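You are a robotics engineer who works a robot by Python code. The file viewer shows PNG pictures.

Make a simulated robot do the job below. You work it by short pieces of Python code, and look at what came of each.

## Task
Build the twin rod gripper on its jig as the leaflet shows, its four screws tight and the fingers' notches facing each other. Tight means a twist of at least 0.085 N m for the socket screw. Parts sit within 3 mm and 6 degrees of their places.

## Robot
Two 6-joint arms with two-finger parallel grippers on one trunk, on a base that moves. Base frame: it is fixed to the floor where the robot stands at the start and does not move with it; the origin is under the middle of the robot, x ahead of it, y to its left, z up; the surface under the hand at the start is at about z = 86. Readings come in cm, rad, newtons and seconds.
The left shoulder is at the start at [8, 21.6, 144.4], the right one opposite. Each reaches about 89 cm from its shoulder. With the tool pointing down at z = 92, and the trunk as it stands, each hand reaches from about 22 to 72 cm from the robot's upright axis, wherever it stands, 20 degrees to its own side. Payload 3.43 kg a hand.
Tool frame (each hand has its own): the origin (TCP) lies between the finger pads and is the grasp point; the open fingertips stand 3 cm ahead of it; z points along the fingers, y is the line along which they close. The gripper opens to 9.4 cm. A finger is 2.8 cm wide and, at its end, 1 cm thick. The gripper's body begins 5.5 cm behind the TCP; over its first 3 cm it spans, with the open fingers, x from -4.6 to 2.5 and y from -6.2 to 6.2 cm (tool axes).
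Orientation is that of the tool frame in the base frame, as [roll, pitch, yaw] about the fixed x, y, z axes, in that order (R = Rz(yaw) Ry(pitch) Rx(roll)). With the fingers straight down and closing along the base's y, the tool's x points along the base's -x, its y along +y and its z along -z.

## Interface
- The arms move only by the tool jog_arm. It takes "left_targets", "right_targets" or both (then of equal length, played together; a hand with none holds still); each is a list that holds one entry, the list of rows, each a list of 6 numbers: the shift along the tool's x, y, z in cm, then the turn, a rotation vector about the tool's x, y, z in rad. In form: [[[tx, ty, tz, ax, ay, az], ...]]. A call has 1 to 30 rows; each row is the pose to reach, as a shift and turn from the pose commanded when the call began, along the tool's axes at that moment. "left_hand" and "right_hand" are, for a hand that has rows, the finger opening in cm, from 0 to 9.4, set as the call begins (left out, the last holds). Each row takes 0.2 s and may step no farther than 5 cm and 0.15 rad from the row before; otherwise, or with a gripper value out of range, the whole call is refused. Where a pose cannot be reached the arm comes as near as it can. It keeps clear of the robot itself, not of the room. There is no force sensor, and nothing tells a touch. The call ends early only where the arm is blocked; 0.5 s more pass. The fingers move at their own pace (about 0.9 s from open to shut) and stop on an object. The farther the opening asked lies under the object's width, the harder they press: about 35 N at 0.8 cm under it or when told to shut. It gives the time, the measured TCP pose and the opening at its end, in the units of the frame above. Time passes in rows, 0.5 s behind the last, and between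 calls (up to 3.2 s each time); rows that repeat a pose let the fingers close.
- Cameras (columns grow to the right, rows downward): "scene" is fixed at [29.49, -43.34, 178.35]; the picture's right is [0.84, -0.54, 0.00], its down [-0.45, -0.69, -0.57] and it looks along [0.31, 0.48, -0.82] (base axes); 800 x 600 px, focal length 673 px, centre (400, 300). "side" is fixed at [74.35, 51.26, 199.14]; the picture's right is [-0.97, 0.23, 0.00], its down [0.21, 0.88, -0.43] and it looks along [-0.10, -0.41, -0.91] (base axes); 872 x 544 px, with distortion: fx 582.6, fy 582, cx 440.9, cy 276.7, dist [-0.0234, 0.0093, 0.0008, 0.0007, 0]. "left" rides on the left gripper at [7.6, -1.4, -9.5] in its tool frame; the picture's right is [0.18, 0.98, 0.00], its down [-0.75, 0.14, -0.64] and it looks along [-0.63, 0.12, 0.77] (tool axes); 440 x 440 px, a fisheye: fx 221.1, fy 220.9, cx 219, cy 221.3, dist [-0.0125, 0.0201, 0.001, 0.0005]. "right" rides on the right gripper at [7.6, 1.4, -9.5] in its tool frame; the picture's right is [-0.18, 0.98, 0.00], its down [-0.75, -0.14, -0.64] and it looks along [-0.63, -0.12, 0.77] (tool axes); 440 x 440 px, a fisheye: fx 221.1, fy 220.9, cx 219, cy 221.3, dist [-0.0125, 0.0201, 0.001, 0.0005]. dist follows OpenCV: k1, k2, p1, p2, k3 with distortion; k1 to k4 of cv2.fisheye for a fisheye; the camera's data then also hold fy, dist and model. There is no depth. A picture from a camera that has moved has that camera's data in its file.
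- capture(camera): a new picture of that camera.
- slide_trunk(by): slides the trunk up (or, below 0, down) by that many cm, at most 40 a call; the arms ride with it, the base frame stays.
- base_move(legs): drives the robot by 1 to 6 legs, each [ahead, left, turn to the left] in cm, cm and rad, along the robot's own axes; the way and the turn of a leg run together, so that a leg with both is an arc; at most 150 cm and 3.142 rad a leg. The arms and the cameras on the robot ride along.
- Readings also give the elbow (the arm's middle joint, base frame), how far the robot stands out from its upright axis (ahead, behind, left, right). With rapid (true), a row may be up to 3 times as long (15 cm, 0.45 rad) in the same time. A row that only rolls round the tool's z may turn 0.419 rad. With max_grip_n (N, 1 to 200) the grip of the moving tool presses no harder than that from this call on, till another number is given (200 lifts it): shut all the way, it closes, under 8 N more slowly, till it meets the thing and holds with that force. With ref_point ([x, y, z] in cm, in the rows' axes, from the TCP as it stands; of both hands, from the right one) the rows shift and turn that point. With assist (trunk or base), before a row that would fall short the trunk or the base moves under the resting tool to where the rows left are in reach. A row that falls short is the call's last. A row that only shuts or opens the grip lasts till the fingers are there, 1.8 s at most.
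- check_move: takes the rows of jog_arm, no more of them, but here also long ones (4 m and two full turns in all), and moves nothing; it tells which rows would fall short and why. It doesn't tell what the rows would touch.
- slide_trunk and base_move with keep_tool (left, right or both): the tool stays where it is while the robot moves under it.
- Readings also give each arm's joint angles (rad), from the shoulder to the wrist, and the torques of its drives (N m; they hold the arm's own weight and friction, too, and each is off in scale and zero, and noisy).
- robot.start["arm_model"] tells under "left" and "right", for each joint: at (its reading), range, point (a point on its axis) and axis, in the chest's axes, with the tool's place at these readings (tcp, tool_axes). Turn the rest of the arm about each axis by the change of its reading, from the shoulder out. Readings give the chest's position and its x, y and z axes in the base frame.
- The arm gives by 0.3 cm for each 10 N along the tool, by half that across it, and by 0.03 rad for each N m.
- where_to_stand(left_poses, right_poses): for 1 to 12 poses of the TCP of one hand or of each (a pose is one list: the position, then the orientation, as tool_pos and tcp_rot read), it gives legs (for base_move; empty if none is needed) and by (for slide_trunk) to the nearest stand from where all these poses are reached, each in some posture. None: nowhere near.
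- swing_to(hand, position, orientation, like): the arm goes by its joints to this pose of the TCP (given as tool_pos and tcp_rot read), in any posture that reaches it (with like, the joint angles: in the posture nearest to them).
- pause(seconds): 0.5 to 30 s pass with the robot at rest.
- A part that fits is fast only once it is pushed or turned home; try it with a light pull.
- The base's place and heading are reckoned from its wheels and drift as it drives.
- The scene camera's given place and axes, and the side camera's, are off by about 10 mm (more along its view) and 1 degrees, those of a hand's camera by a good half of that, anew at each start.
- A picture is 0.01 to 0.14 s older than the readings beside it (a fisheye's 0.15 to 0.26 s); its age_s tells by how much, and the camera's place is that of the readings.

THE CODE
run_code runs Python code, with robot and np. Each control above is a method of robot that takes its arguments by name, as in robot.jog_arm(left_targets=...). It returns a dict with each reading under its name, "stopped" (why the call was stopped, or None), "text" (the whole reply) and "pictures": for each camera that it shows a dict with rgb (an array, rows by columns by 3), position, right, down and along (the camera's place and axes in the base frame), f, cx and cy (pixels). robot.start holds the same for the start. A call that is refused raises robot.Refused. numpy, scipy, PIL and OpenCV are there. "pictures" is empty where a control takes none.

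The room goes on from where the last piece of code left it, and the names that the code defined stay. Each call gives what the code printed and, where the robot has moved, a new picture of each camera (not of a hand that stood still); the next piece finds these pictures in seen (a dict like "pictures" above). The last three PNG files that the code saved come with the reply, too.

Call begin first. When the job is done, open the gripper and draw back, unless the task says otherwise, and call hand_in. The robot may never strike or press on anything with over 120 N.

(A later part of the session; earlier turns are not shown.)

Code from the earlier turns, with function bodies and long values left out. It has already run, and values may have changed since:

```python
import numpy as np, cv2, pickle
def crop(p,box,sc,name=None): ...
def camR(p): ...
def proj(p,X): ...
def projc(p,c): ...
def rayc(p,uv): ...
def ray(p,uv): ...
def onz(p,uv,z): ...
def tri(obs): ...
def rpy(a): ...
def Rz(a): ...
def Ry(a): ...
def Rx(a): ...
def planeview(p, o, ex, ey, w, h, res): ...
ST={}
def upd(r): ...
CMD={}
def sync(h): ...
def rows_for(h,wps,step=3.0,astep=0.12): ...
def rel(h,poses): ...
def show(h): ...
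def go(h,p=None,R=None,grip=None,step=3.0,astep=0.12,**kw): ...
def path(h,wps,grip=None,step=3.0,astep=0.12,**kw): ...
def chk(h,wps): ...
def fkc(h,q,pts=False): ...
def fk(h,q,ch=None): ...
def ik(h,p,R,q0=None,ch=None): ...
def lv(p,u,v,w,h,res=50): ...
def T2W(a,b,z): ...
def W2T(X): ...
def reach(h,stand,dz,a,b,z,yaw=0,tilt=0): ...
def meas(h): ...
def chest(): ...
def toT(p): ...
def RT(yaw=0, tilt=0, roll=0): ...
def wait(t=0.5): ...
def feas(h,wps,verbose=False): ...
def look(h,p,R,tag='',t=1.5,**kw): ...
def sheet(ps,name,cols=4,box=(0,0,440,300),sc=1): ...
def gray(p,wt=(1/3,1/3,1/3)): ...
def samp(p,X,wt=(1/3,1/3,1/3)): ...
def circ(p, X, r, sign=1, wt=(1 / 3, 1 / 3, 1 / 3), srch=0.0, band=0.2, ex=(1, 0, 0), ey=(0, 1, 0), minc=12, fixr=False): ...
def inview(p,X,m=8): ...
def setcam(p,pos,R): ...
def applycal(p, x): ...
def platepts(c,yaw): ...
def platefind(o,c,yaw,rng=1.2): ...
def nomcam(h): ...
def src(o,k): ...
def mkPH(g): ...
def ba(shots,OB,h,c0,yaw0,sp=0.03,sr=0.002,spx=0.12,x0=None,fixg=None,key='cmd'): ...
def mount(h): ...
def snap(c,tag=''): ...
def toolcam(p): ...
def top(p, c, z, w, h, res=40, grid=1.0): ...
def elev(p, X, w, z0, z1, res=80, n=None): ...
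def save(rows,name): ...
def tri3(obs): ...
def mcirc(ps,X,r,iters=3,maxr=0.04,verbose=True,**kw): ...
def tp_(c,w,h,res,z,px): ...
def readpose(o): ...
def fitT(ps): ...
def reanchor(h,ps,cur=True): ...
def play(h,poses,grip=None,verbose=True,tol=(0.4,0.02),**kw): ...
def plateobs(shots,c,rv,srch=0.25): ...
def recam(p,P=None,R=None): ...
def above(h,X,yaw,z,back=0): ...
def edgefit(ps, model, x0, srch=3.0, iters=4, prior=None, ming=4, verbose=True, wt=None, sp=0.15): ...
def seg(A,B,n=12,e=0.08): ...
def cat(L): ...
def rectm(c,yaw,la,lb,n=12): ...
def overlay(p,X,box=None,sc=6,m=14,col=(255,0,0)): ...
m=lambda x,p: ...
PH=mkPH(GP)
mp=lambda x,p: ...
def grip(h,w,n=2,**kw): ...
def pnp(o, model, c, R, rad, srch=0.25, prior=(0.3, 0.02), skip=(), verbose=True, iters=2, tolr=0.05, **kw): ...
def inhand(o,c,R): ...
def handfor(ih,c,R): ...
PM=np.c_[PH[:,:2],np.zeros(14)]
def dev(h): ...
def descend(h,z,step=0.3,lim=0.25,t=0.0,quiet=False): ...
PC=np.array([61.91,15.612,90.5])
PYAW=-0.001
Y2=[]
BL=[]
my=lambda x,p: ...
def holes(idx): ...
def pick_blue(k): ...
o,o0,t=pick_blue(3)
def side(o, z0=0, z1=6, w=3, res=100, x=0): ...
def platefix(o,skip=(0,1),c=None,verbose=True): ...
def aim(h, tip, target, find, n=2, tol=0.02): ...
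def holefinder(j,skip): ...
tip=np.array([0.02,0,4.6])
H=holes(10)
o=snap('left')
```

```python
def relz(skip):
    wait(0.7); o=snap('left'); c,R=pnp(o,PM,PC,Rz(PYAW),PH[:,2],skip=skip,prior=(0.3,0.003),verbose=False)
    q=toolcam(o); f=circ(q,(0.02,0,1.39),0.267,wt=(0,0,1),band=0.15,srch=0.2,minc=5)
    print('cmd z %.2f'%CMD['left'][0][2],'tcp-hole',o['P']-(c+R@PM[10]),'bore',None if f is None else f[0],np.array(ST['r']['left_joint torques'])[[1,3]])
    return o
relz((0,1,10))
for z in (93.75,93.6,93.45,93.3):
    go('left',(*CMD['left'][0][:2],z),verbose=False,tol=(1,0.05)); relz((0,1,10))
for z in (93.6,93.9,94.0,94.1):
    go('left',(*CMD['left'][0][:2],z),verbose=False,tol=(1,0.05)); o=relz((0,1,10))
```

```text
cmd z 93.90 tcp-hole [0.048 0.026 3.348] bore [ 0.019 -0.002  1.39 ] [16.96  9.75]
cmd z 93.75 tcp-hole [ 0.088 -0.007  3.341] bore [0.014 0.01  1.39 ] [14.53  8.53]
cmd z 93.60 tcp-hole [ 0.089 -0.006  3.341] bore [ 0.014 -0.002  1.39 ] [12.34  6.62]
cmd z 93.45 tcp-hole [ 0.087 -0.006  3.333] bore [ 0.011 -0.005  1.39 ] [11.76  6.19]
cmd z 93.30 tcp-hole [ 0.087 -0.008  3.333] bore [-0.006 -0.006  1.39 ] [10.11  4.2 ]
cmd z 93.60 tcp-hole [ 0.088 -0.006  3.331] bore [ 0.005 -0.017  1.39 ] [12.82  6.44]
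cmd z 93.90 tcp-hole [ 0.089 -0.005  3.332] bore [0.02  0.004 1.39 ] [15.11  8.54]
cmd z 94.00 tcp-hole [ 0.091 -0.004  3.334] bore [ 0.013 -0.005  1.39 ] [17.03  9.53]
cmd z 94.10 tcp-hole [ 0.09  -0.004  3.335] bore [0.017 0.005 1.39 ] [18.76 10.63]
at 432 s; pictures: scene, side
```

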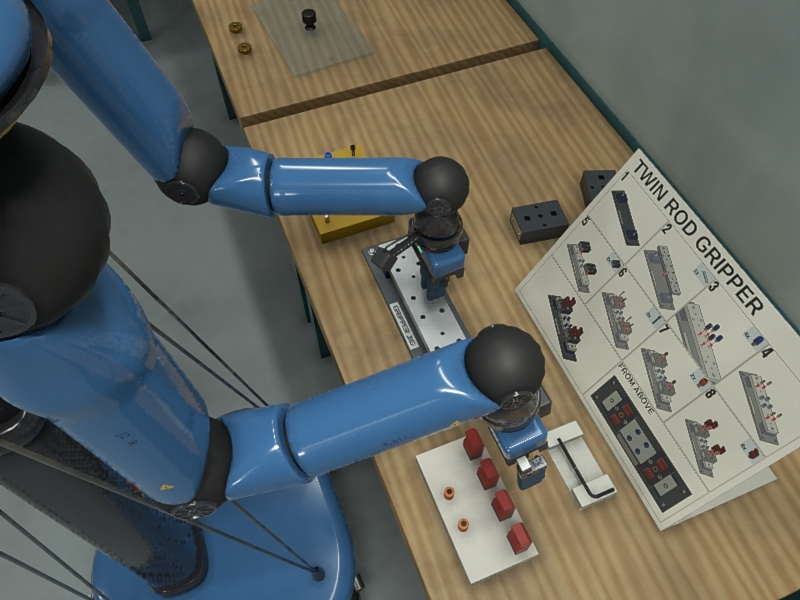

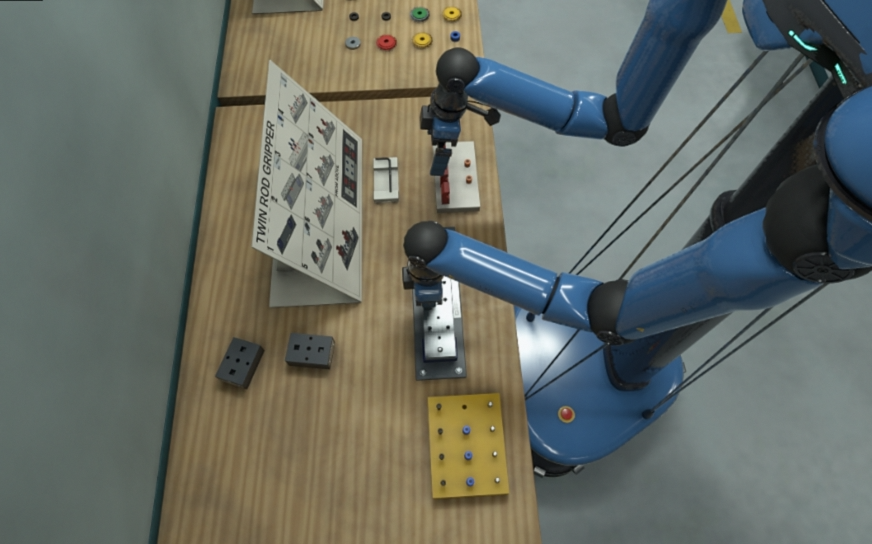

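```python
for z in (94.2,94.3,93.9,93.4,93.9):
    go('left',(*CMD['left'][0][:2],z),verbose=False,tol=(1,0.05)); o=relz((0,1,10)); print('   read z',readpose(o)[0][2].round(2))
grip('left',2.3)
go('left',(*CMD['left'][0][:2],97),step=1); wait(1); o=snap('left'); c,R=platefix(o,(0,1,10))
print(circ(o,c+R@PM[10]+[0,0,2.0],0.267,wt=(0,0,1),band=0.15,srch=0.2,minc=5)[0]-(c+R@PM[10]))
save([[crop(o,(150,110,290,260),6)]],'a.png')
```

```text
cmd z 94.20 tcp-hole [ 0.087 -0.005  3.337] bore [0.02  0.012 1.39 ] [19.45 12.08]
   read z 93.87
cmd z 94.30 tcp-hole [ 0.081 -0.015  3.34 ] bore [ 0.011 -0.002  1.39 ] [20.12 12.57]
   read z 94.02
cmd z 93.90 tcp-hole [ 0.088 -0.009  3.337] bore [0.008 0.003 1.39 ] [15.32  9.62]
   read z 93.89
cmd z 93.40 tcp-hole [ 0.084 -0.011  3.331] bore [-0.004 -0.011  1.39 ] [10.12  5.54]
   read z 93.81
cmd z 93.90 tcp-hole [ 0.086 -0.011  3.331] bore [0.008 0.    1.39 ] [15.44  8.43]
   read z 93.81
left grip 2.3 -> 2.36
left t=440 pos [63.525 17.513 97.04 ] err [ 0.109 -0.006  0.04 ] rerr [ 0.003 -0.004 -0.002] w 2.36
pnp [2, 3, 4, 5, 6, 7, 8, 9, 11, 12, 13] px 0.056 c [61.802 15.658 90.539] turn [ 0.     0.    -0.001]
[ 0.031 -0.003  2.   ]
at 441 s; pictures: scene, left, side, a.png
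```

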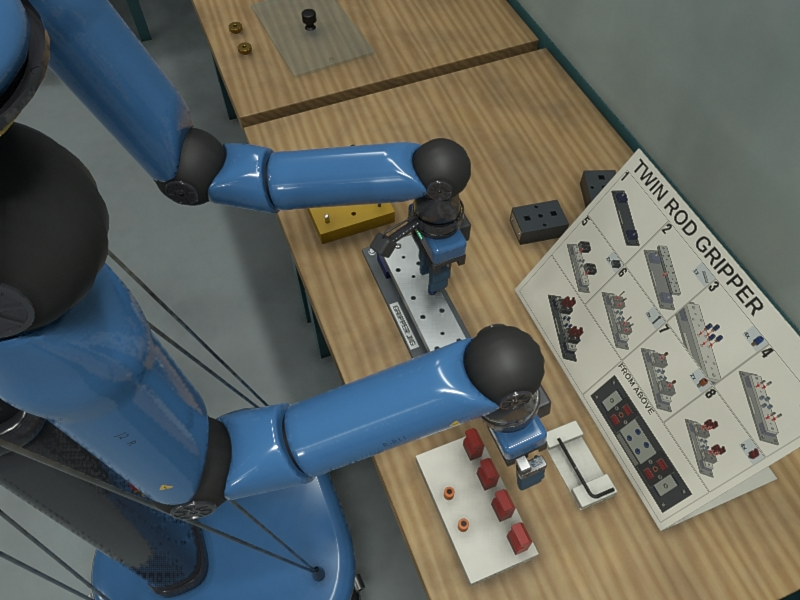

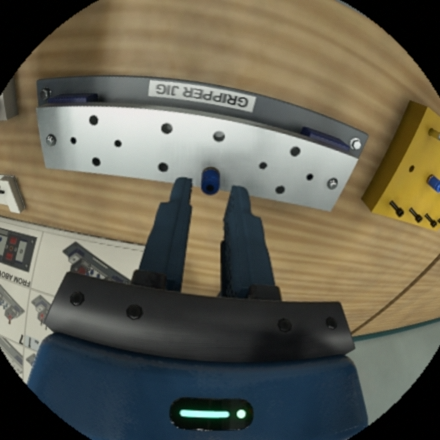

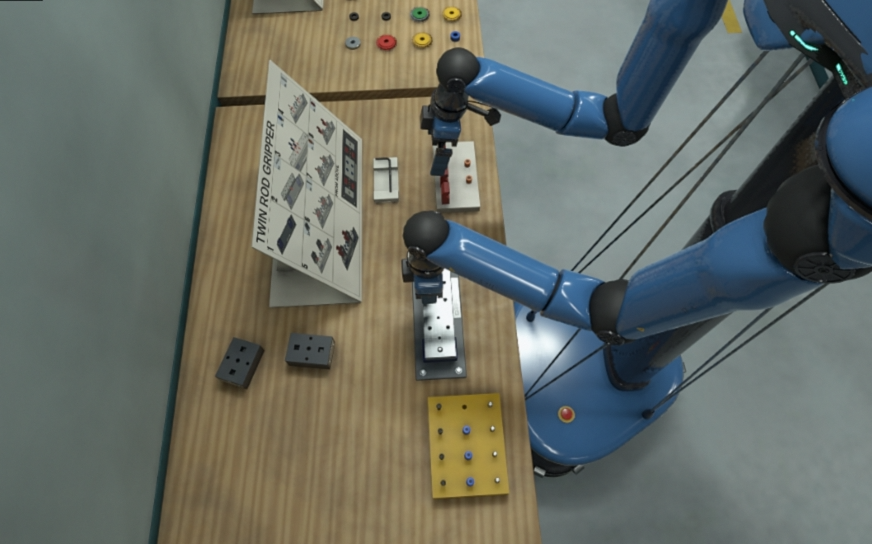

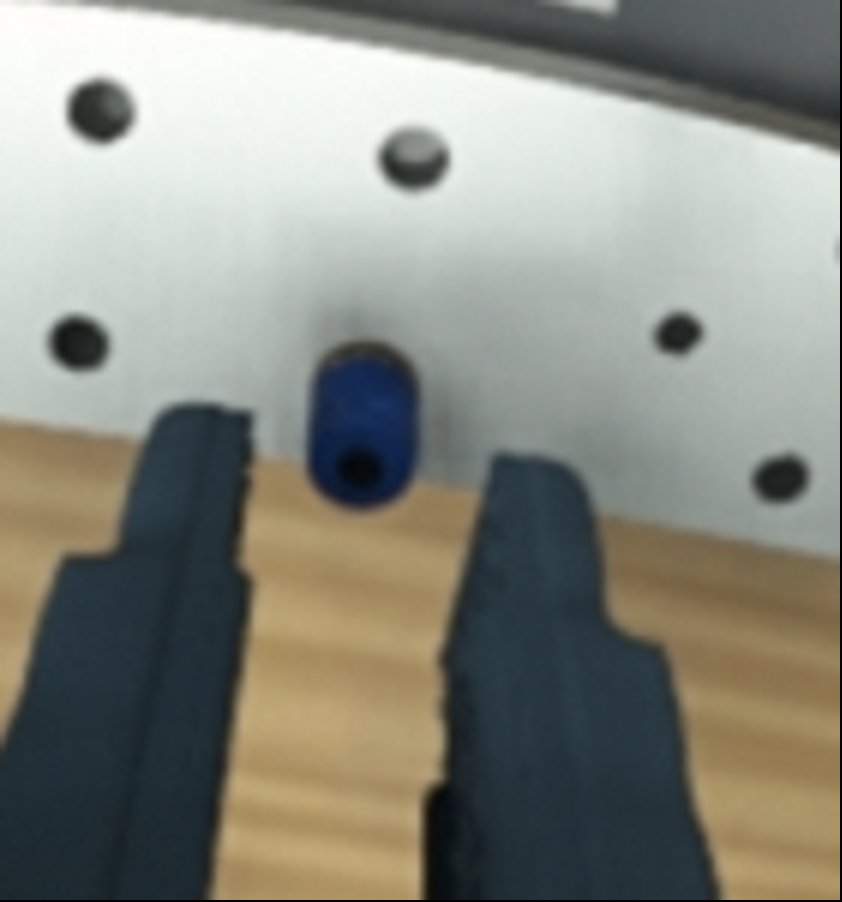

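```python
lib14=r'''
def approach(h,tip,find,gaps=(0.9,0.55,0.25),ztar=None,gain=0.8):
    # come down in steps, mending the sideways error at each; gaps: tip above the target
    o=None; e=np.zeros(3)
    for g in gaps:
        p=CMD[h][0].copy(); p[:2]+=gain*e[:2]; p[2]=ztar+g-(CMD[h][1]@tip)[2]
        go(h,p,step=0.7,verbose=False); wait(1.0); o=snap(h); T=find(o); e=T-(o['P']+o['R']@tip); print(' aim',e)
    if np.hypot(*e[:2])>0.04: go(h,CMD[h][0]+[0.7*e[0],0.7*e[1],-0.05],verbose=False)
    return o,e
def zto(h,z,**kw):
    return go(h,(*CMD[h][0][:2],z),verbose=False,tol=(1.5,0.08),**kw)
'''
open('lib14.py','w').write(lib14); exec(lib14)
def holefinder(j,skip):
    def f(o):
        c,R=platefix(o,skip,verbose=False); return c+R@PM[j]
    return f
def relh(j,skip):
    wait(0.6); o=snap('left'); c,R=pnp(o,PM,PC,Rz(PYAW),PH[:,2],skip=skip,prior=(0.3,0.003),verbose=False)
    d=o['P']-(c+R@PM[j]); print('  cmd z %.2f'%CMD['left'][0][2],'tcp-hole',d,'read z %.2f'%readpose(o)[0][2],np.array(ST['r']['left_joint torques'])[[1,3]]); return o,d
USED=[0,1,10]
def do_blue(k,j):
    go('left',(*CMD['left'][0][:2],98),verbose=False); go('left',(BL[k][0],BL[k][1],98),verbose=False)
    o,o0,t=pick_blue(k)
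    USED.append(j); H=holes(j); tip=np.array([0.03,0,4.6])
    go('left',(H[0]-0.05,H[1],98.3),verbose=False)
    approach('left',tip,holefinder(j,USED),ztar=90.52)
    if not descend('left',93.9,0.25,0.3,quiet=True): raise RuntimeError('held up')
    for z in (93.35,93.9,94.15,93.6,93.9): zto('left',z); o,d=relh(j,USED)
    grip('left',2.3); go('left',(*CMD['left'][0][:2],97),step=1,verbose=False); wait(1); o=snap('left'); c,R=platefix(o,USED)
    print('bore',circ(o,c+R@PM[j]+[0,0,2.0],0.267,wt=(0,0,1),band=0.15,srch=0.2,minc=5)[0]-(c+R@PM[j]))
    return o
o=do_blue(2,12)
```

```text
seen [ 0.019 -0.054  0.   ] 0.009757512151809653
left grip 0 -> 1.24
left t=450 pos [58.132 43.411 93.6  ] err [0.146 0.054 0.   ] rerr [ 0.003 -0.004 -0.002] w 1.24
[-1.01, 12.3, -3.07, 9.69, 0.0, -0.04, 0.19]
expected [ 0.06  -0.041  1.391] found (array([-0.034, -0.003,  1.391]), np.float64(0.27589965351603746), 0.028449523988132608, np.float64(1.0))
 aim [-0.047  0.049 -0.862]
 aim [ 0.004  0.021 -0.473]
 aim [-0.013  0.024 -0.237]
  cmd z 93.35 tcp-hole [0.045 0.006 3.309] read z 93.84 [13.34  5.97]
  cmd z 93.90 tcp-hole [ 0.052 -0.     3.323] read z 93.86 [16.17  8.67]
  cmd z 94.15 tcp-hole [ 0.056 -0.002  3.323] read z 93.93 [22.25 12.13]
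  cmd z 93.60 tcp-hole [ 0.052 -0.001  3.324] read z 93.90 [15.64  8.24]
  cmd z 93.90 tcp-hole [0.052 0.001 3.32 ] read z 93.90 [14.84  9.94]
left grip 2.3 -> 2.33
pnp [2, 3, 4, 5, 6, 7, 8, 9, 11, 13] px 0.062 c [61.817 15.693 90.554] turn [ 0.001 -0.    -0.   ]
bore [ 0.039 -0.003  2.   ]
at 475 s; pictures: scene, left, side
```

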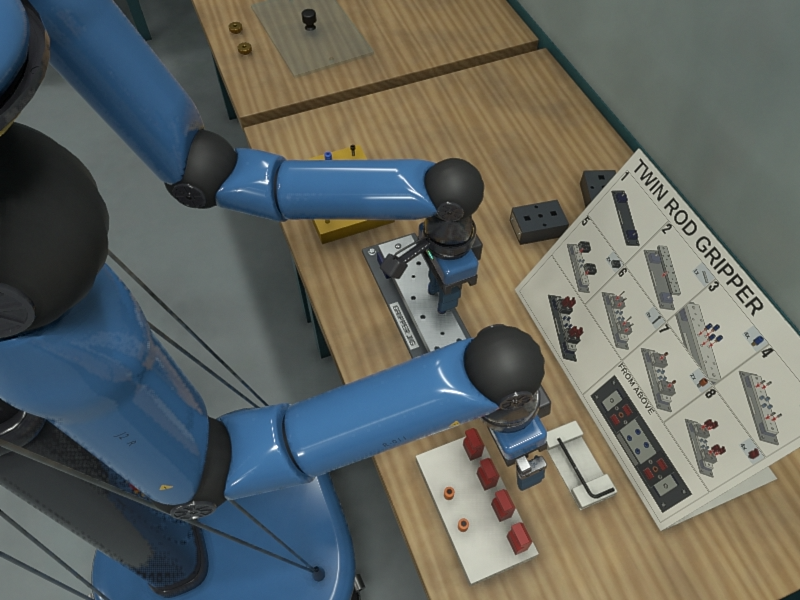

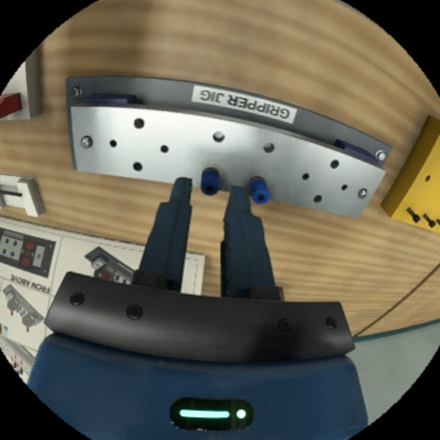

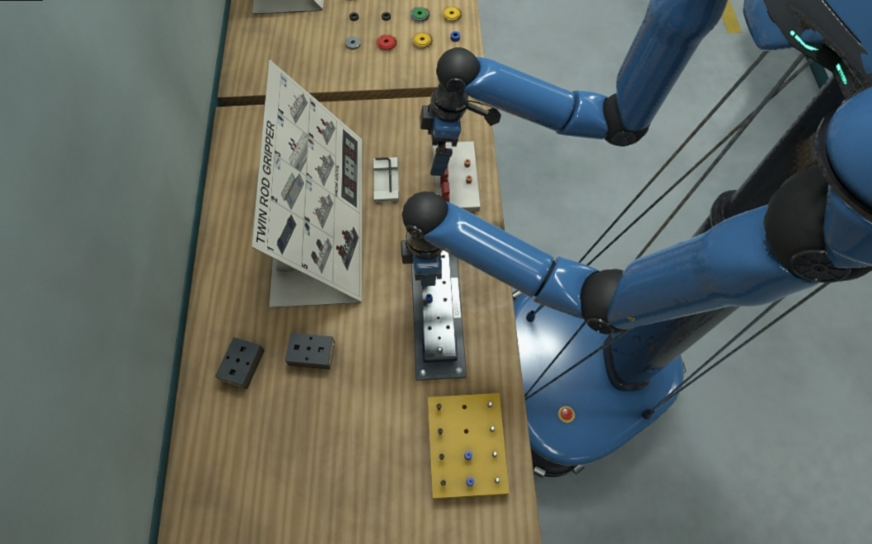

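```python
go('right',(60,-22,102),RT(0,10),verbose=False)
o=do_blue(1,11)
o=do_blue(0,13)
```

```text
seen [-0.018  0.012  0.   ] 0.009166765490977622
left grip 0 -> 1.26
left t=486 pos [57.996 47.915 93.55 ] err [ 0.004  0.041 -0.05 ] rerr [-0.003 -0.     0.   ] w 1.26
[-1.1, 12.58, -3.2, 9.46, -0.03, -0.03, 0.16]
expected [0.006 0.001 1.393] found (array([-0.122,  0.008,  1.393]), np.float64(0.27180201012976496), 0.017740061367573945, np.float64(1.0))
 aim [ 0.002  0.042 -0.893]
 aim [-0.017  0.057 -0.551]
 aim [ 0.013 -0.067 -0.228]
  cmd z 93.35 tcp-hole [-0.015 -0.004  3.309] read z 93.87 [13.86  7.38]
  cmd z 93.90 tcp-hole [-0.012 -0.003  3.308] read z 93.87 [17.06 10.53]
  cmd z 94.15 tcp-hole [-0.008 -0.011  3.313] read z 93.90 [19.35 12.9 ]
  cmd z 93.60 tcp-hole [-0.021 -0.005  3.307] read z 93.85 [13.1   8.51]
  cmd z 93.90 tcp-hole [-0.016 -0.003  3.303] read z 93.80 [16.9  10.83]
left grip 2.3 -> 2.37
pnp [2, 4, 5, 6, 7, 8, 9, 13] px 0.04 c [61.887 15.647 90.498] turn [ 0.001  0.    -0.001]
bore [0.043 0.005 2.   ]
seen [-0.023  0.015  0.   ] 0.01106923739944187
left grip 0 -> 1.24
left t=519 pos [58.307 52.354 93.59 ] err [ 0.312 -0.037 -0.01 ] rerr [-0.002 -0.003  0.001] w 1.24
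[-1.52, 12.72, -3.21, 9.94, -0.05, -0.04, 0.24]
expected [ 0.047 -0.014  1.404] found (array([0.01 , 0.004, 1.404]), np.float64(0.27699232109120425), 0.012761261529423692, np.float64(1.0))
 aim [ 0.086  0.061 -0.913]
 aim [-0.014 -0.013 -0.553]
 aim [-0.024 -0.01  -0.218]
  cmd z 93.35 tcp-hole [0.065 0.004 3.377] read z 93.91 [12.4   6.49]
  cmd z 93.90 tcp-hole [0.067 0.008 3.38 ] read z 93.91 [16.34 10.01]
  cmd z 94.15 tcp-hole [0.075 0.01  3.381] read z 94.00 [20.18 11.79]
  cmd z 93.60 tcp-hole [0.063 0.011 3.377] read z 93.88 [16.2  9. ]
  cmd z 93.90 tcp-hole [0.061 0.004 3.375] read z 93.94 [14.62  8.62]
left grip 2.3 -> 2.35
pnp [3, 4, 5, 6, 7, 8, 9] px 0.062 c [61.826 15.668 90.516] turn [ 0.003  0.001 -0.002]
bore [0.036 0.003 2.   ]
at 544 s; pictures: scene, right, left, side
```

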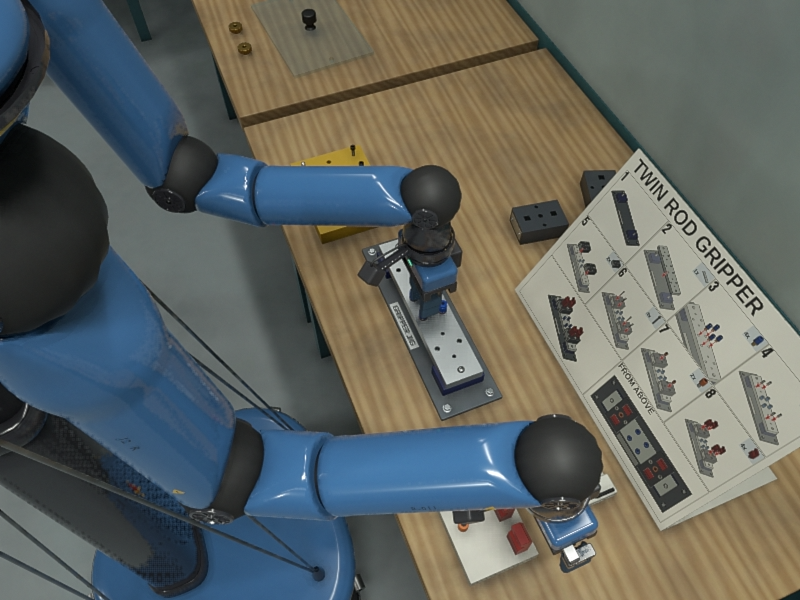

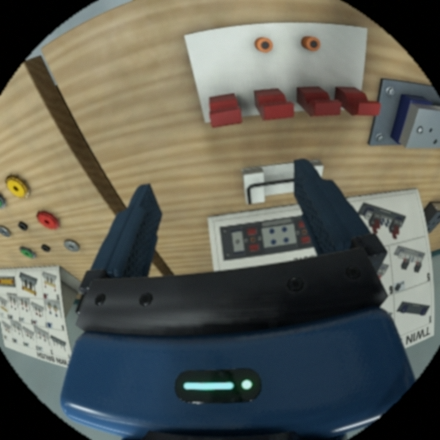

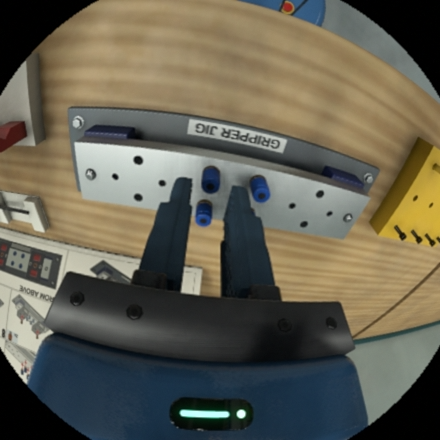

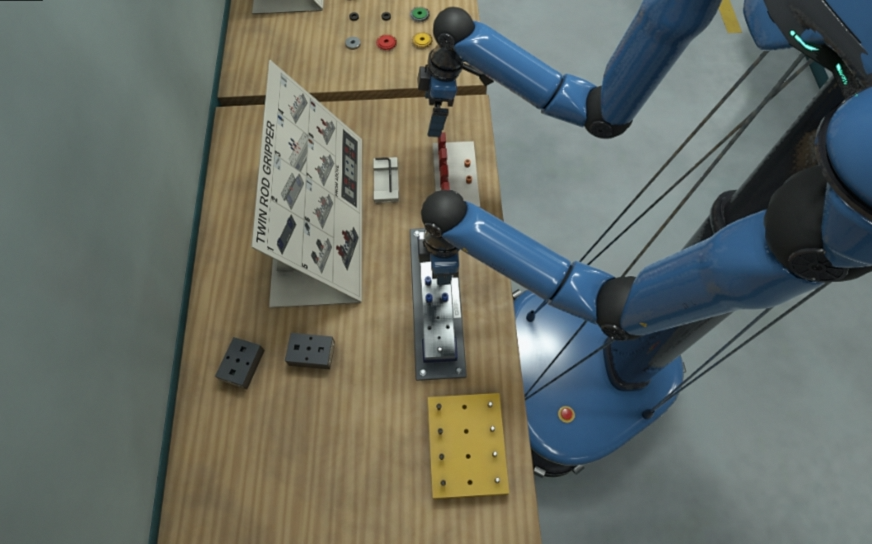

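```python
go('left',(*CMD['left'][0][:2],98),verbose=False)
Y3=[look('left',np.array(p,float),R,'yel',grip=3) for p,R in [((60,40,97),RT(0)),((61,47,96),RT(0)),((60,52,96),RT(0)),((55,50,95),RT(0)),((55,43,95),RT(0)),((56,46,96),RT(0,15))]]
DW=[mcirc(Y3[:5]+[Y2[4],Y2[5]],(53.3,b,89.9),0.33,sign=-1,wt=(0,0,1),band=0.2,maxr=0.06) for b in (52.39,47.87,43.36,38.84)]
save([[top(Y3[i],DW[2],DW[2][2],3,3,100,.5) for i in (0,1,4,5)],[elev(Y3[i],DW[2],3,87.5,91,100) for i in (4,5)]+[elev(Y2[i],DW[2],3,87.5,91,100) for i in (4,5)]],'a.png')
```

```text
[53.147 52.394 90.118] r 0.26 px [1.45, 1.03, 1.1, 0.07, 1.11, 0.57, 1.27]
[53.147 47.882 90.198] r 0.289 px [0.46, 0.53, 1.11, 0.31, 0.83, 0.25, 0.69]
[53.157 43.373 90.18 ] r 0.285 px [0.39, 0.57, 0.81, 0.5, 0.71, 0.48, 0.75]
[53.143 38.875 90.155] r 0.287 px [0.43, 0.39, 1.14, 0.14, 0.87, 0.66]
at 561 s; pictures: scene, left, side, a.png
```

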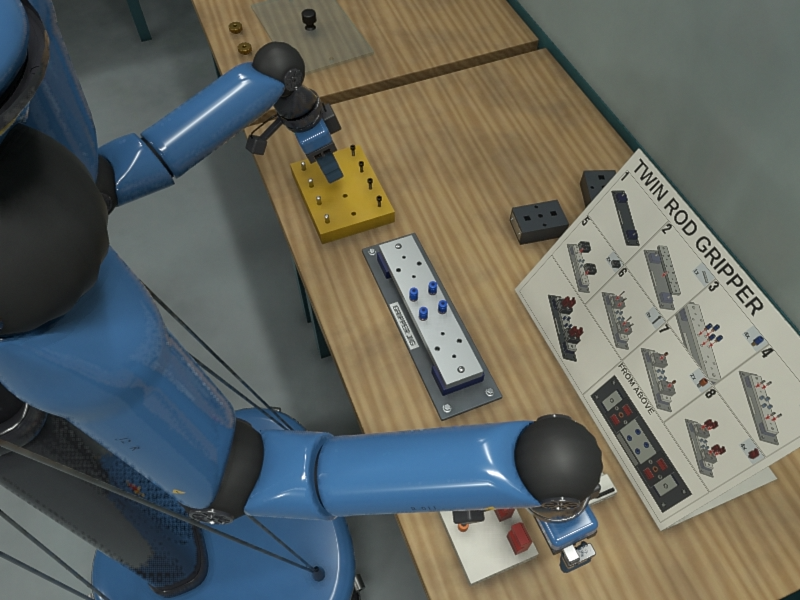

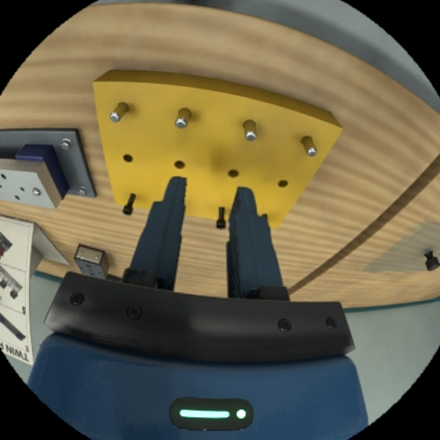

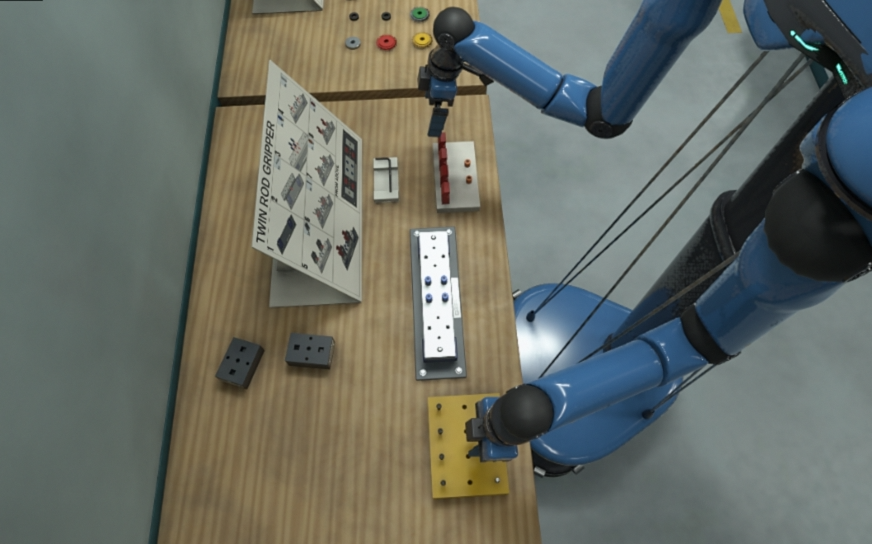

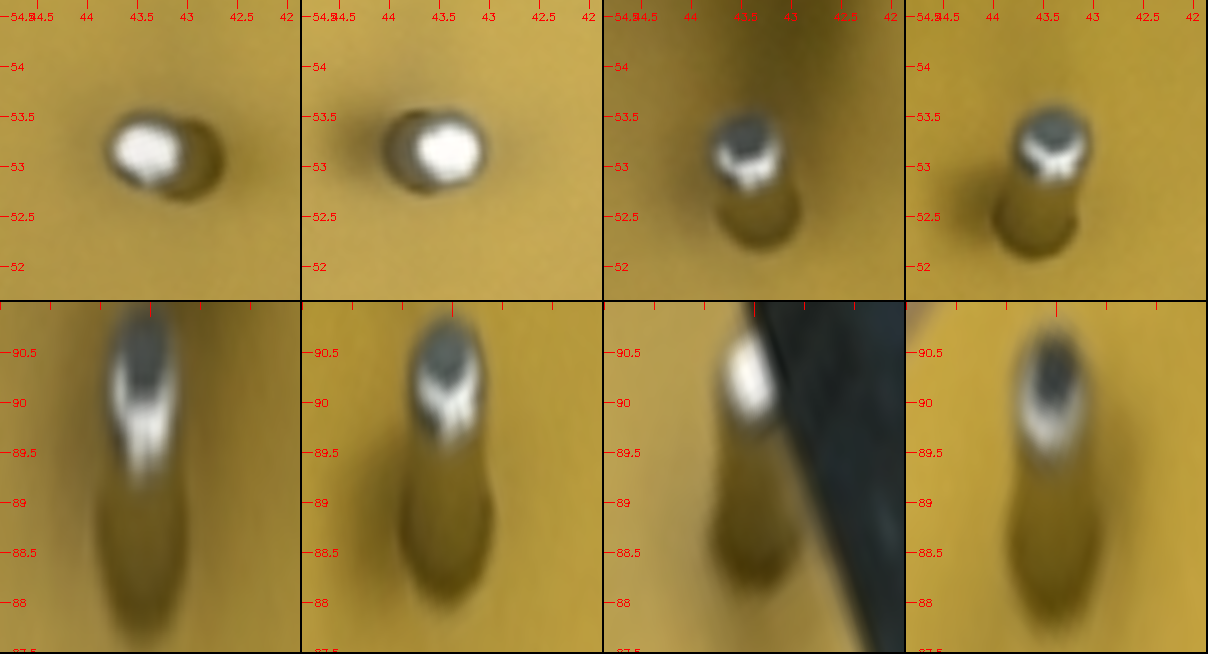

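```python
DWP=[np.array([53.17,b,90.38]) for b in (52.39,47.875,43.36,38.85)]
def pick_dowel(k):
    X=DWP[k]
    go('left',(*CMD['left'][0][:2],97),RT(0),verbose=False)
    go('left',(X[0],X[1],97),RT(0),grip=1.8,verbose=False)
    go('left',(X[0],X[1],92.4),step=1,verbose=False); wait(1); o0=snap('left')
    w=grip('left',0); o1=snap('left')
    go('left',(X[0],X[1],94.0),step=0.3)
    go('left',(X[0],X[1],98),step=1.5,verbose=False); wait(1); o=snap('left')
    return o,o0,o1
o,o0,o1=pick_dowel(3)
save([[side(o0,0,7),side(o1,0,7),side(o,0,7),crop(o,(170,150,250,260),6)]],'a.png')
```

```text
left grip 0 -> 0.66
left t=569 pos [53.22  38.808 93.93 ] err [ 0.05  -0.042 -0.07 ] rerr [-0.005 -0.002 -0.001] w 0.66
at 571 s; pictures: scene, left, side, a.png
```

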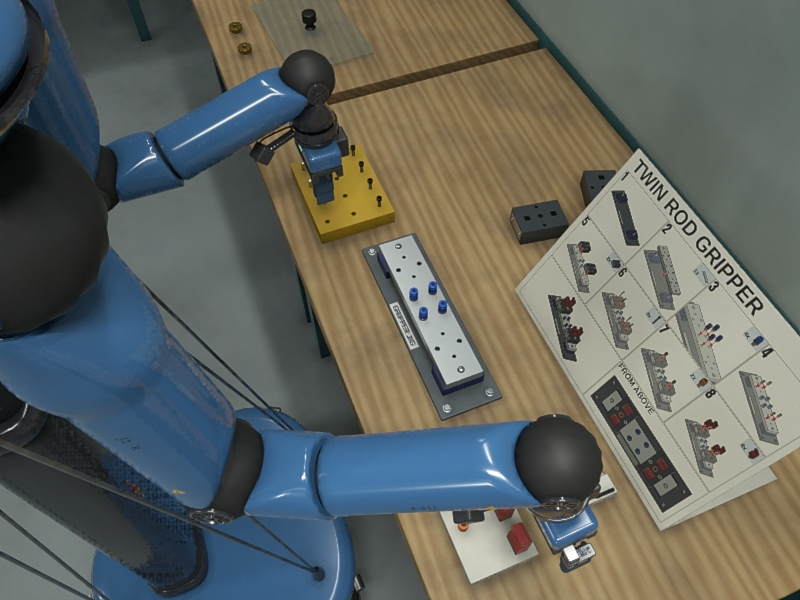

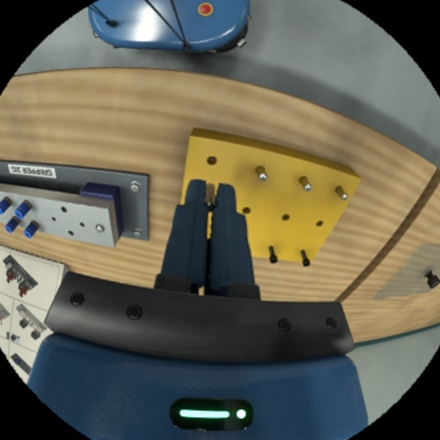

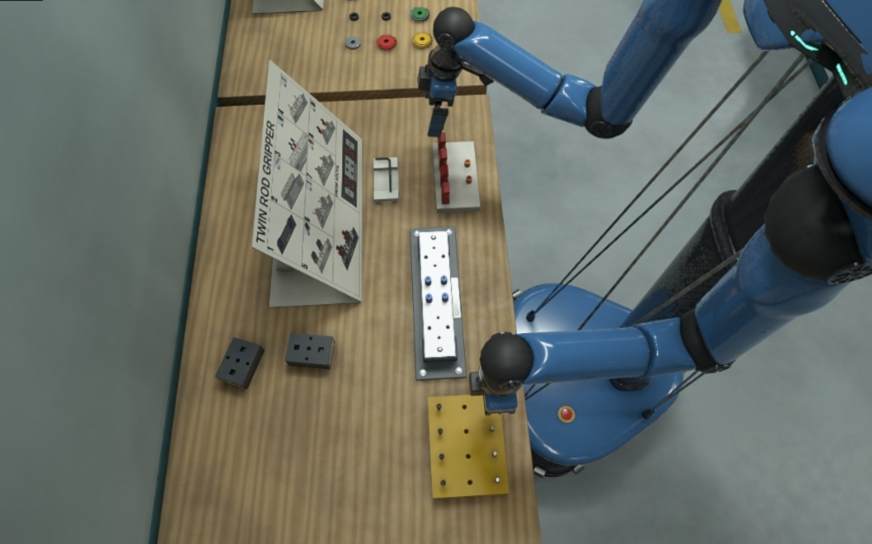

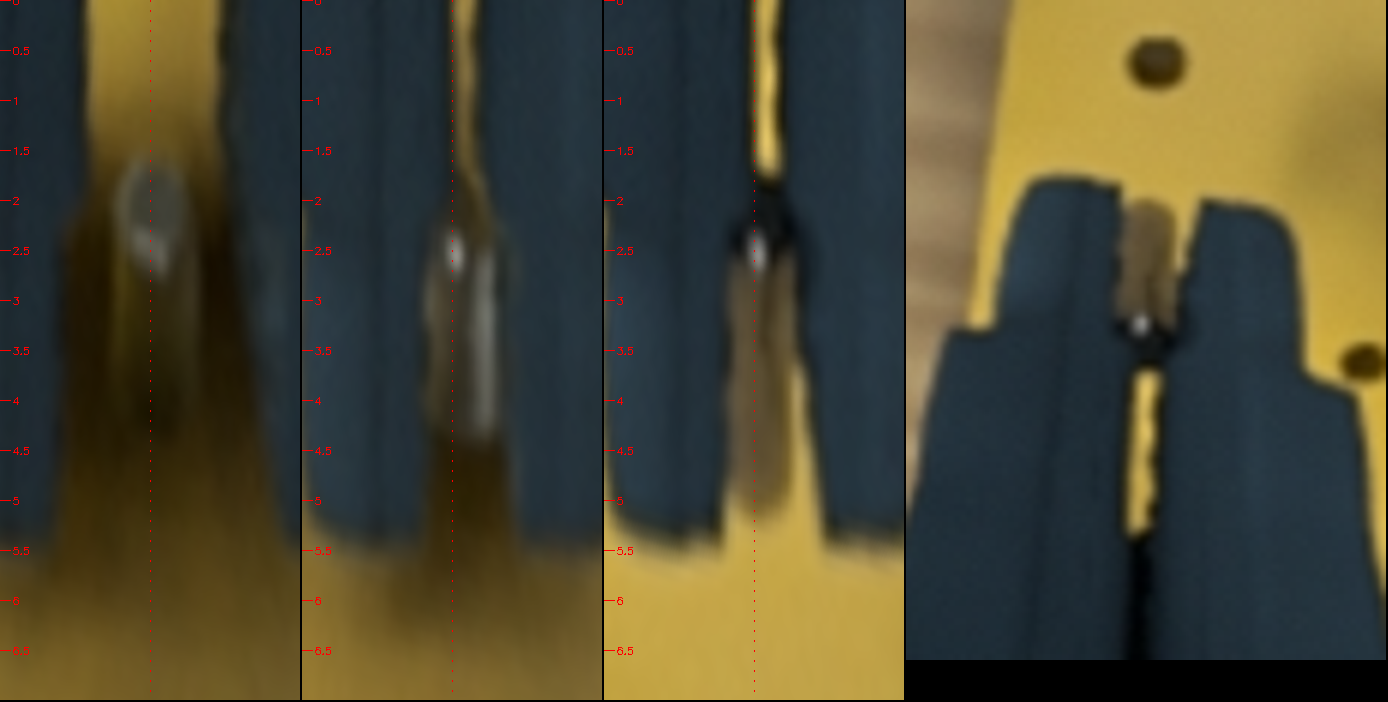

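```python
j=6; USED.append(j); H=holes(j); tip=np.array([0.0,0,4.65])
go('left',(H[0]-0.05,H[1],98.3),verbose=False)
approach('left',tip,holefinder(j,USED),ztar=90.52)
descend('left',93.7,0.2,0.3)
o,d=relh(j,USED); save([[side(o,0,7),crop(o,(170,150,250,260),6)]],'a.png')
```

```text
aim [ 0.036  0.008 -0.887]
 aim [-0.026  0.019 -0.493]
 aim [ 0.038 -0.009 -0.223]
z 95.22 [ 0.096 -0.03  -0.055] [-0.273 -0.185 -0.01 ] [15.95  9.99  0.11]
z 95.02 [ 0.085 -0.054  0.046] [-0.348 -0.138 -0.014] [15.56  9.45  0.12]
z 94.82 [ 0.03   0.025 -0.008] [-0.321 -0.39  -0.031] [13.72  9.04 -0.24]
z 94.62 [ 0.061  0.011 -0.067] [-0.439 -0.237 -0.029] [15.72  9.32 -0.07]
z 94.42 [ 0.095  0.038 -0.039] [-0.286 -0.189  0.04 ] [16.03 10.01  0.15]
z 94.22 [ 0.127  0.024 -0.084] [-0.363 -0.2   -0.044] [16.25  9.62  0.08]
z 94.02 [ 0.051  0.014 -0.126] [-0.298 -0.07  -0.036] [16.16  9.75  0.15]
z 93.82 [0.073 0.008 0.025] [-0.294 -0.182 -0.034] [15.18  8.59  0.36]
z 93.70 [ 0.038 -0.003  0.222] [-0.301 -0.273  0.071] [14.06  7.59  0.28]
  cmd z 93.70 tcp-hole [0.038 0.024 3.348] read z 93.92 [12.83  7.93]
at 584 s; pictures: scene, left, side, a.png
```

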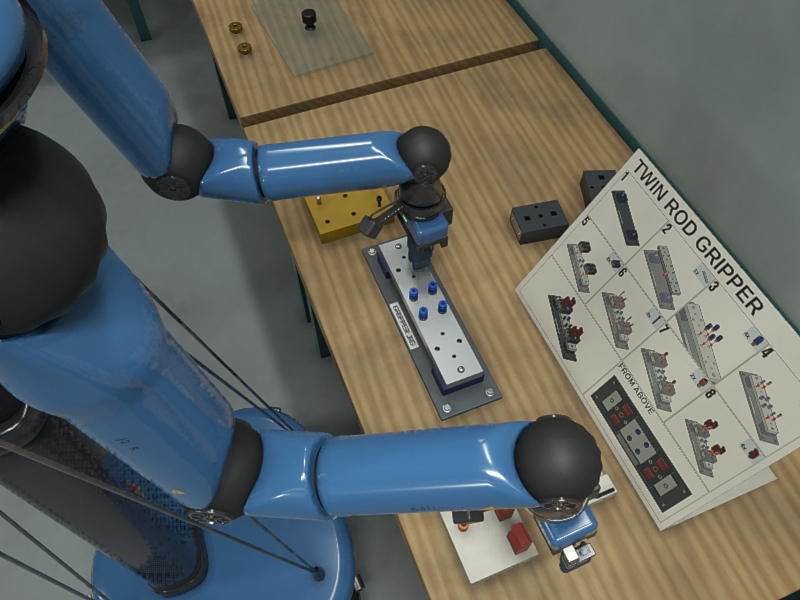

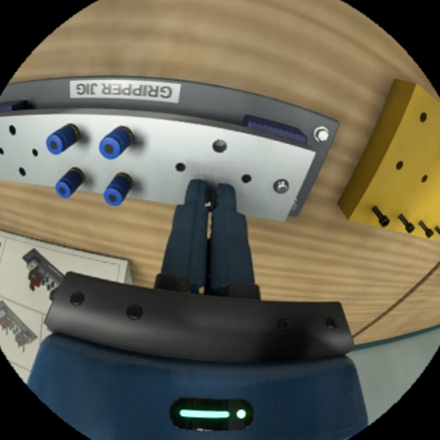

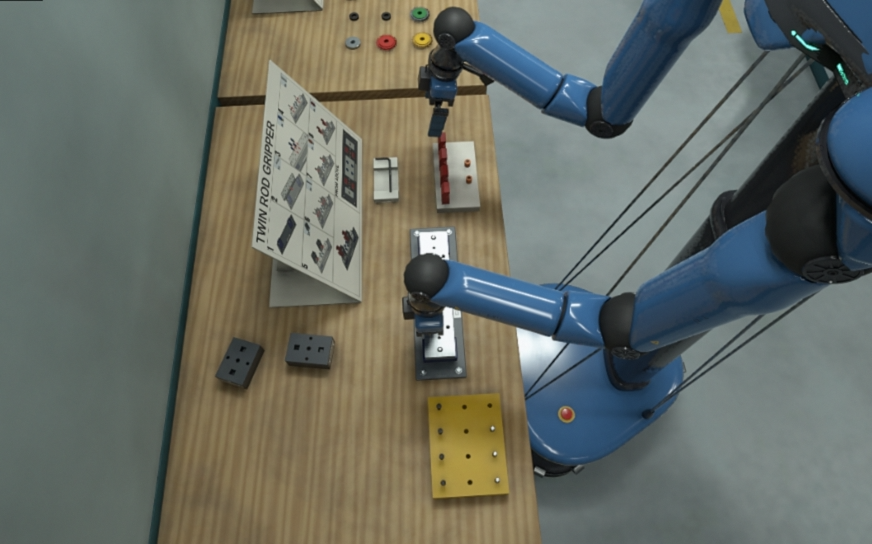

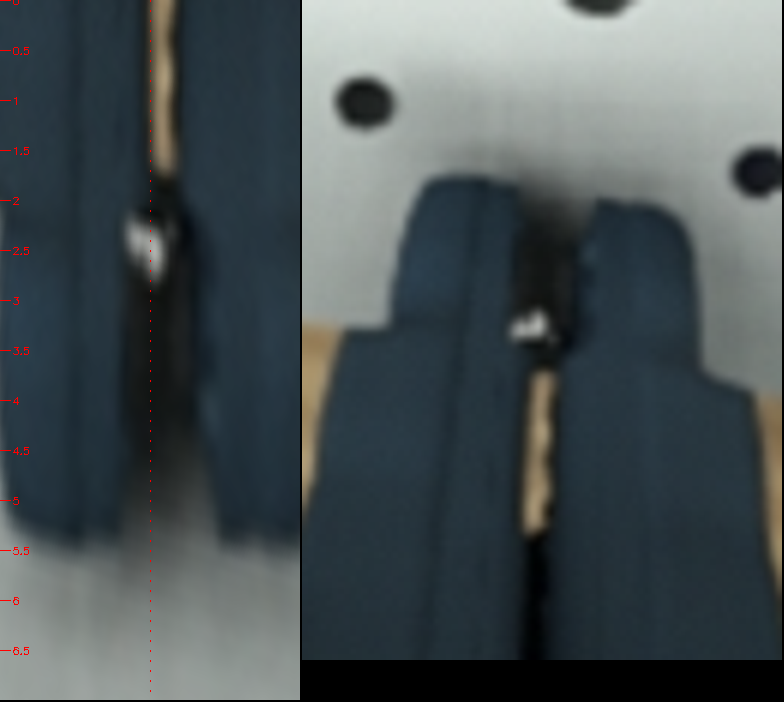

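```python
for z in (93.5,93.3,93.9,94.1,93.5,93.9): zto('left',z); o,d=relh(j,USED)
grip('left',1.9); go('left',(*CMD['left'][0][:2],97),step=1,verbose=False); wait(1); o=snap('left'); c,R=platefix(o,USED)
save([[elev(o,c+R@PM[j],3,89.5,93,120),crop(o,(150,110,290,260),5)]],'a.png')
```

```text
cmd z 93.50 tcp-hole [0.039 0.015 3.352] read z 93.92 [11.68  6.04]
  cmd z 93.30 tcp-hole [0.038 0.005 3.346] read z 93.94 [9.17 4.58]
  cmd z 93.90 tcp-hole [0.006 0.026 3.357] read z 93.94 [15.58  9.28]
  cmd z 94.10 tcp-hole [0.013 0.022 3.557] read z 94.07 [16.08  9.69]
  cmd z 93.50 tcp-hole [0.035 0.012 3.349] read z 93.88 [12.31  7.56]
  cmd z 93.90 tcp-hole [0.009 0.025 3.351] read z 93.89 [15.01  9.31]
left grip 1.9 -> 1.95
pnp [2, 3, 4, 5, 7, 8, 9] px 0.065 c [61.851 15.599 90.558] turn [ 0.002 -0.    -0.002]
at 594 s; pictures: scene, left, side, a.png
```

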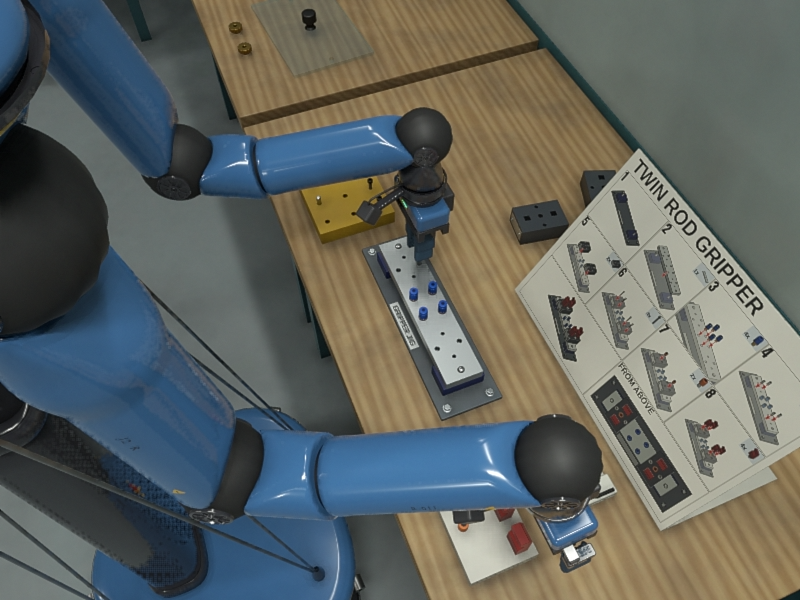

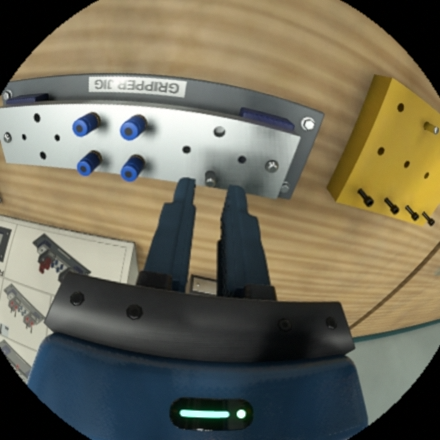

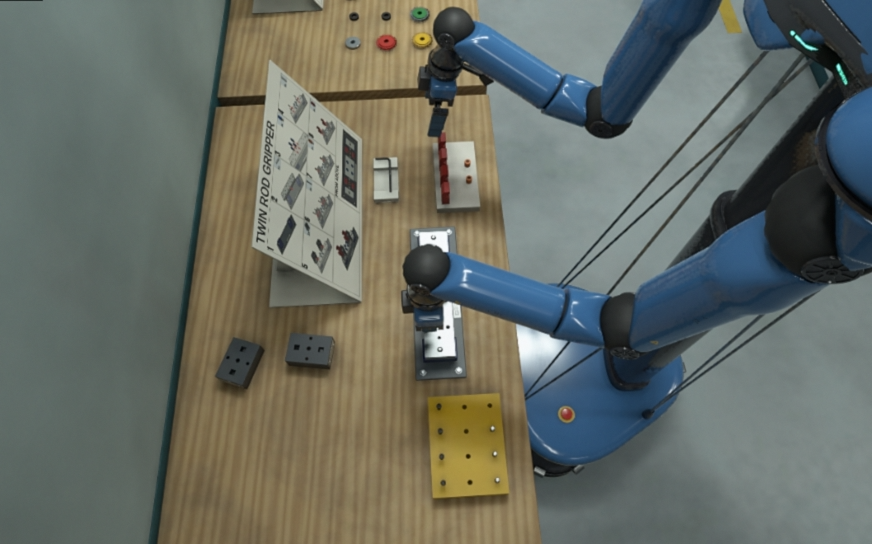

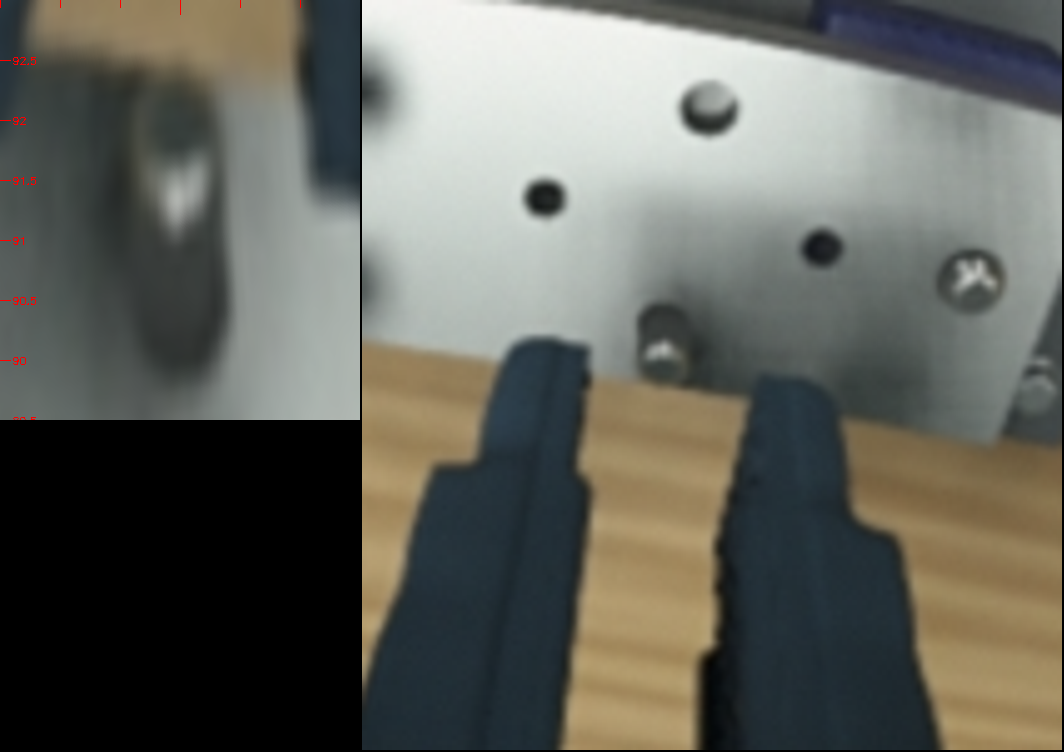

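```python
def do_dowel(k,j):
    o,o0,o1=pick_dowel(k)
    if not 0.55<o['w']<0.85: raise RuntimeError('grip')
    USED.append(j); H=holes(j); tip=np.array([0.0,0,4.65])
    go('left',(H[0]-0.05,H[1],98.3),verbose=False)
    approach('left',tip,holefinder(j,USED),ztar=90.52)
    if not descend('left',93.9,0.22,0.28,quiet=True): raise RuntimeError('held up')
    for z in (93.4,93.85): zto('left',z); o2,d=relh(j,USED)
    if d[2]>3.5: raise RuntimeError('not down')
    grip('left',1.9); go('left',(*CMD['left'][0][:2],97),step=1,verbose=False); wait(1); o2=snap('left'); c,R=platefix(o2,USED)
    return [side(o,0,7,res=60),elev(o2,c+R@PM[j],3,89.5,93,120)]
ims=do_dowel(2,8); ims+=do_dowel(1,7); ims+=do_dowel(0,9)
save([ims],'a.png')
```

```text
left grip 0 -> 0.65
left t=602 pos [53.291 43.348 93.98 ] err [ 0.121 -0.012 -0.02 ] rerr [ 0.004  0.001 -0.001] w 0.65
 aim [ 0.015 -0.005 -0.847]
 aim [ 0.012  0.003 -0.518]
 aim [-0.026  0.017 -0.246]
  cmd z 93.40 tcp-hole [ 0.078 -0.042  3.35 ] read z 93.99 [15.26  6.64]
  cmd z 93.85 tcp-hole [ 0.048 -0.037  3.355] read z 94.00 [20.57  8.95]
left grip 1.9 -> 1.94
pnp [2, 3, 4, 5, 7, 9] px 0.072 c [61.851 15.603 90.56 ] turn [-0.    -0.    -0.003]
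left grip 0 -> 0.65
left t=632 pos [53.227 47.844 94.03 ] err [ 0.057 -0.031  0.03 ] rerr [-0.003 -0.001 -0.001] w 0.65
 aim [-0.051 -0.064 -0.918]
 aim [ 0.037 -0.004 -0.63 ]
 aim [ 0.     0.008 -0.309]
  cmd z 93.40 tcp-hole [ 0.029 -0.054  3.39 ] read z 93.94 [8.94 5.73]
  cmd z 93.85 tcp-hole [ 0.007 -0.02   3.419] read z 93.94 [12.53  9.  ]
left grip 1.9 -> 1.93
pnp [4, 5, 9] px 0.021 c [61.876 15.614 90.49 ] turn [ 0. -0. -0.]
left grip 0 -> 0.65
left t=662 pos [53.306 52.334 94.04 ] err [ 0.136 -0.056  0.04 ] rerr [ 0.003  0.003 -0.001] w 0.65
 aim [-0.041 -0.107 -0.975]
 aim [-0.039  0.04  -0.565]
 aim [-0.045  0.041 -0.259]
  cmd z 93.40 tcp-hole [0.039 0.088 3.32 ] read z 93.93 [12.53  5.37]
pnp: nothing
Traceback (most recent call last):
  File "code45", line 13, in <module>
    ims=do_dowel(2,8); ims+=do_dowel(1,7); ims+=do_dowel(0,9)
                                                ~~~~~~~~^^^^^
  File "code45", line 9, in do_dowel
    for z in (93.4,93.85): zto('left',z); o2,d=relh(j,USED)
                                               ~~~~^^^^^^^^
  File "code39", line 20, in relh
    wait(0.6); o=snap('left'); c,R=pnp(o,PM,PC,Rz(PYAW),PH[:,2],skip=skip,prior=(0.3,0.003),verbose=False)
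                               ^^^
TypeError: cannot unpack non-iterable NoneType object
at 680 s; pictures: scene, left, side
```

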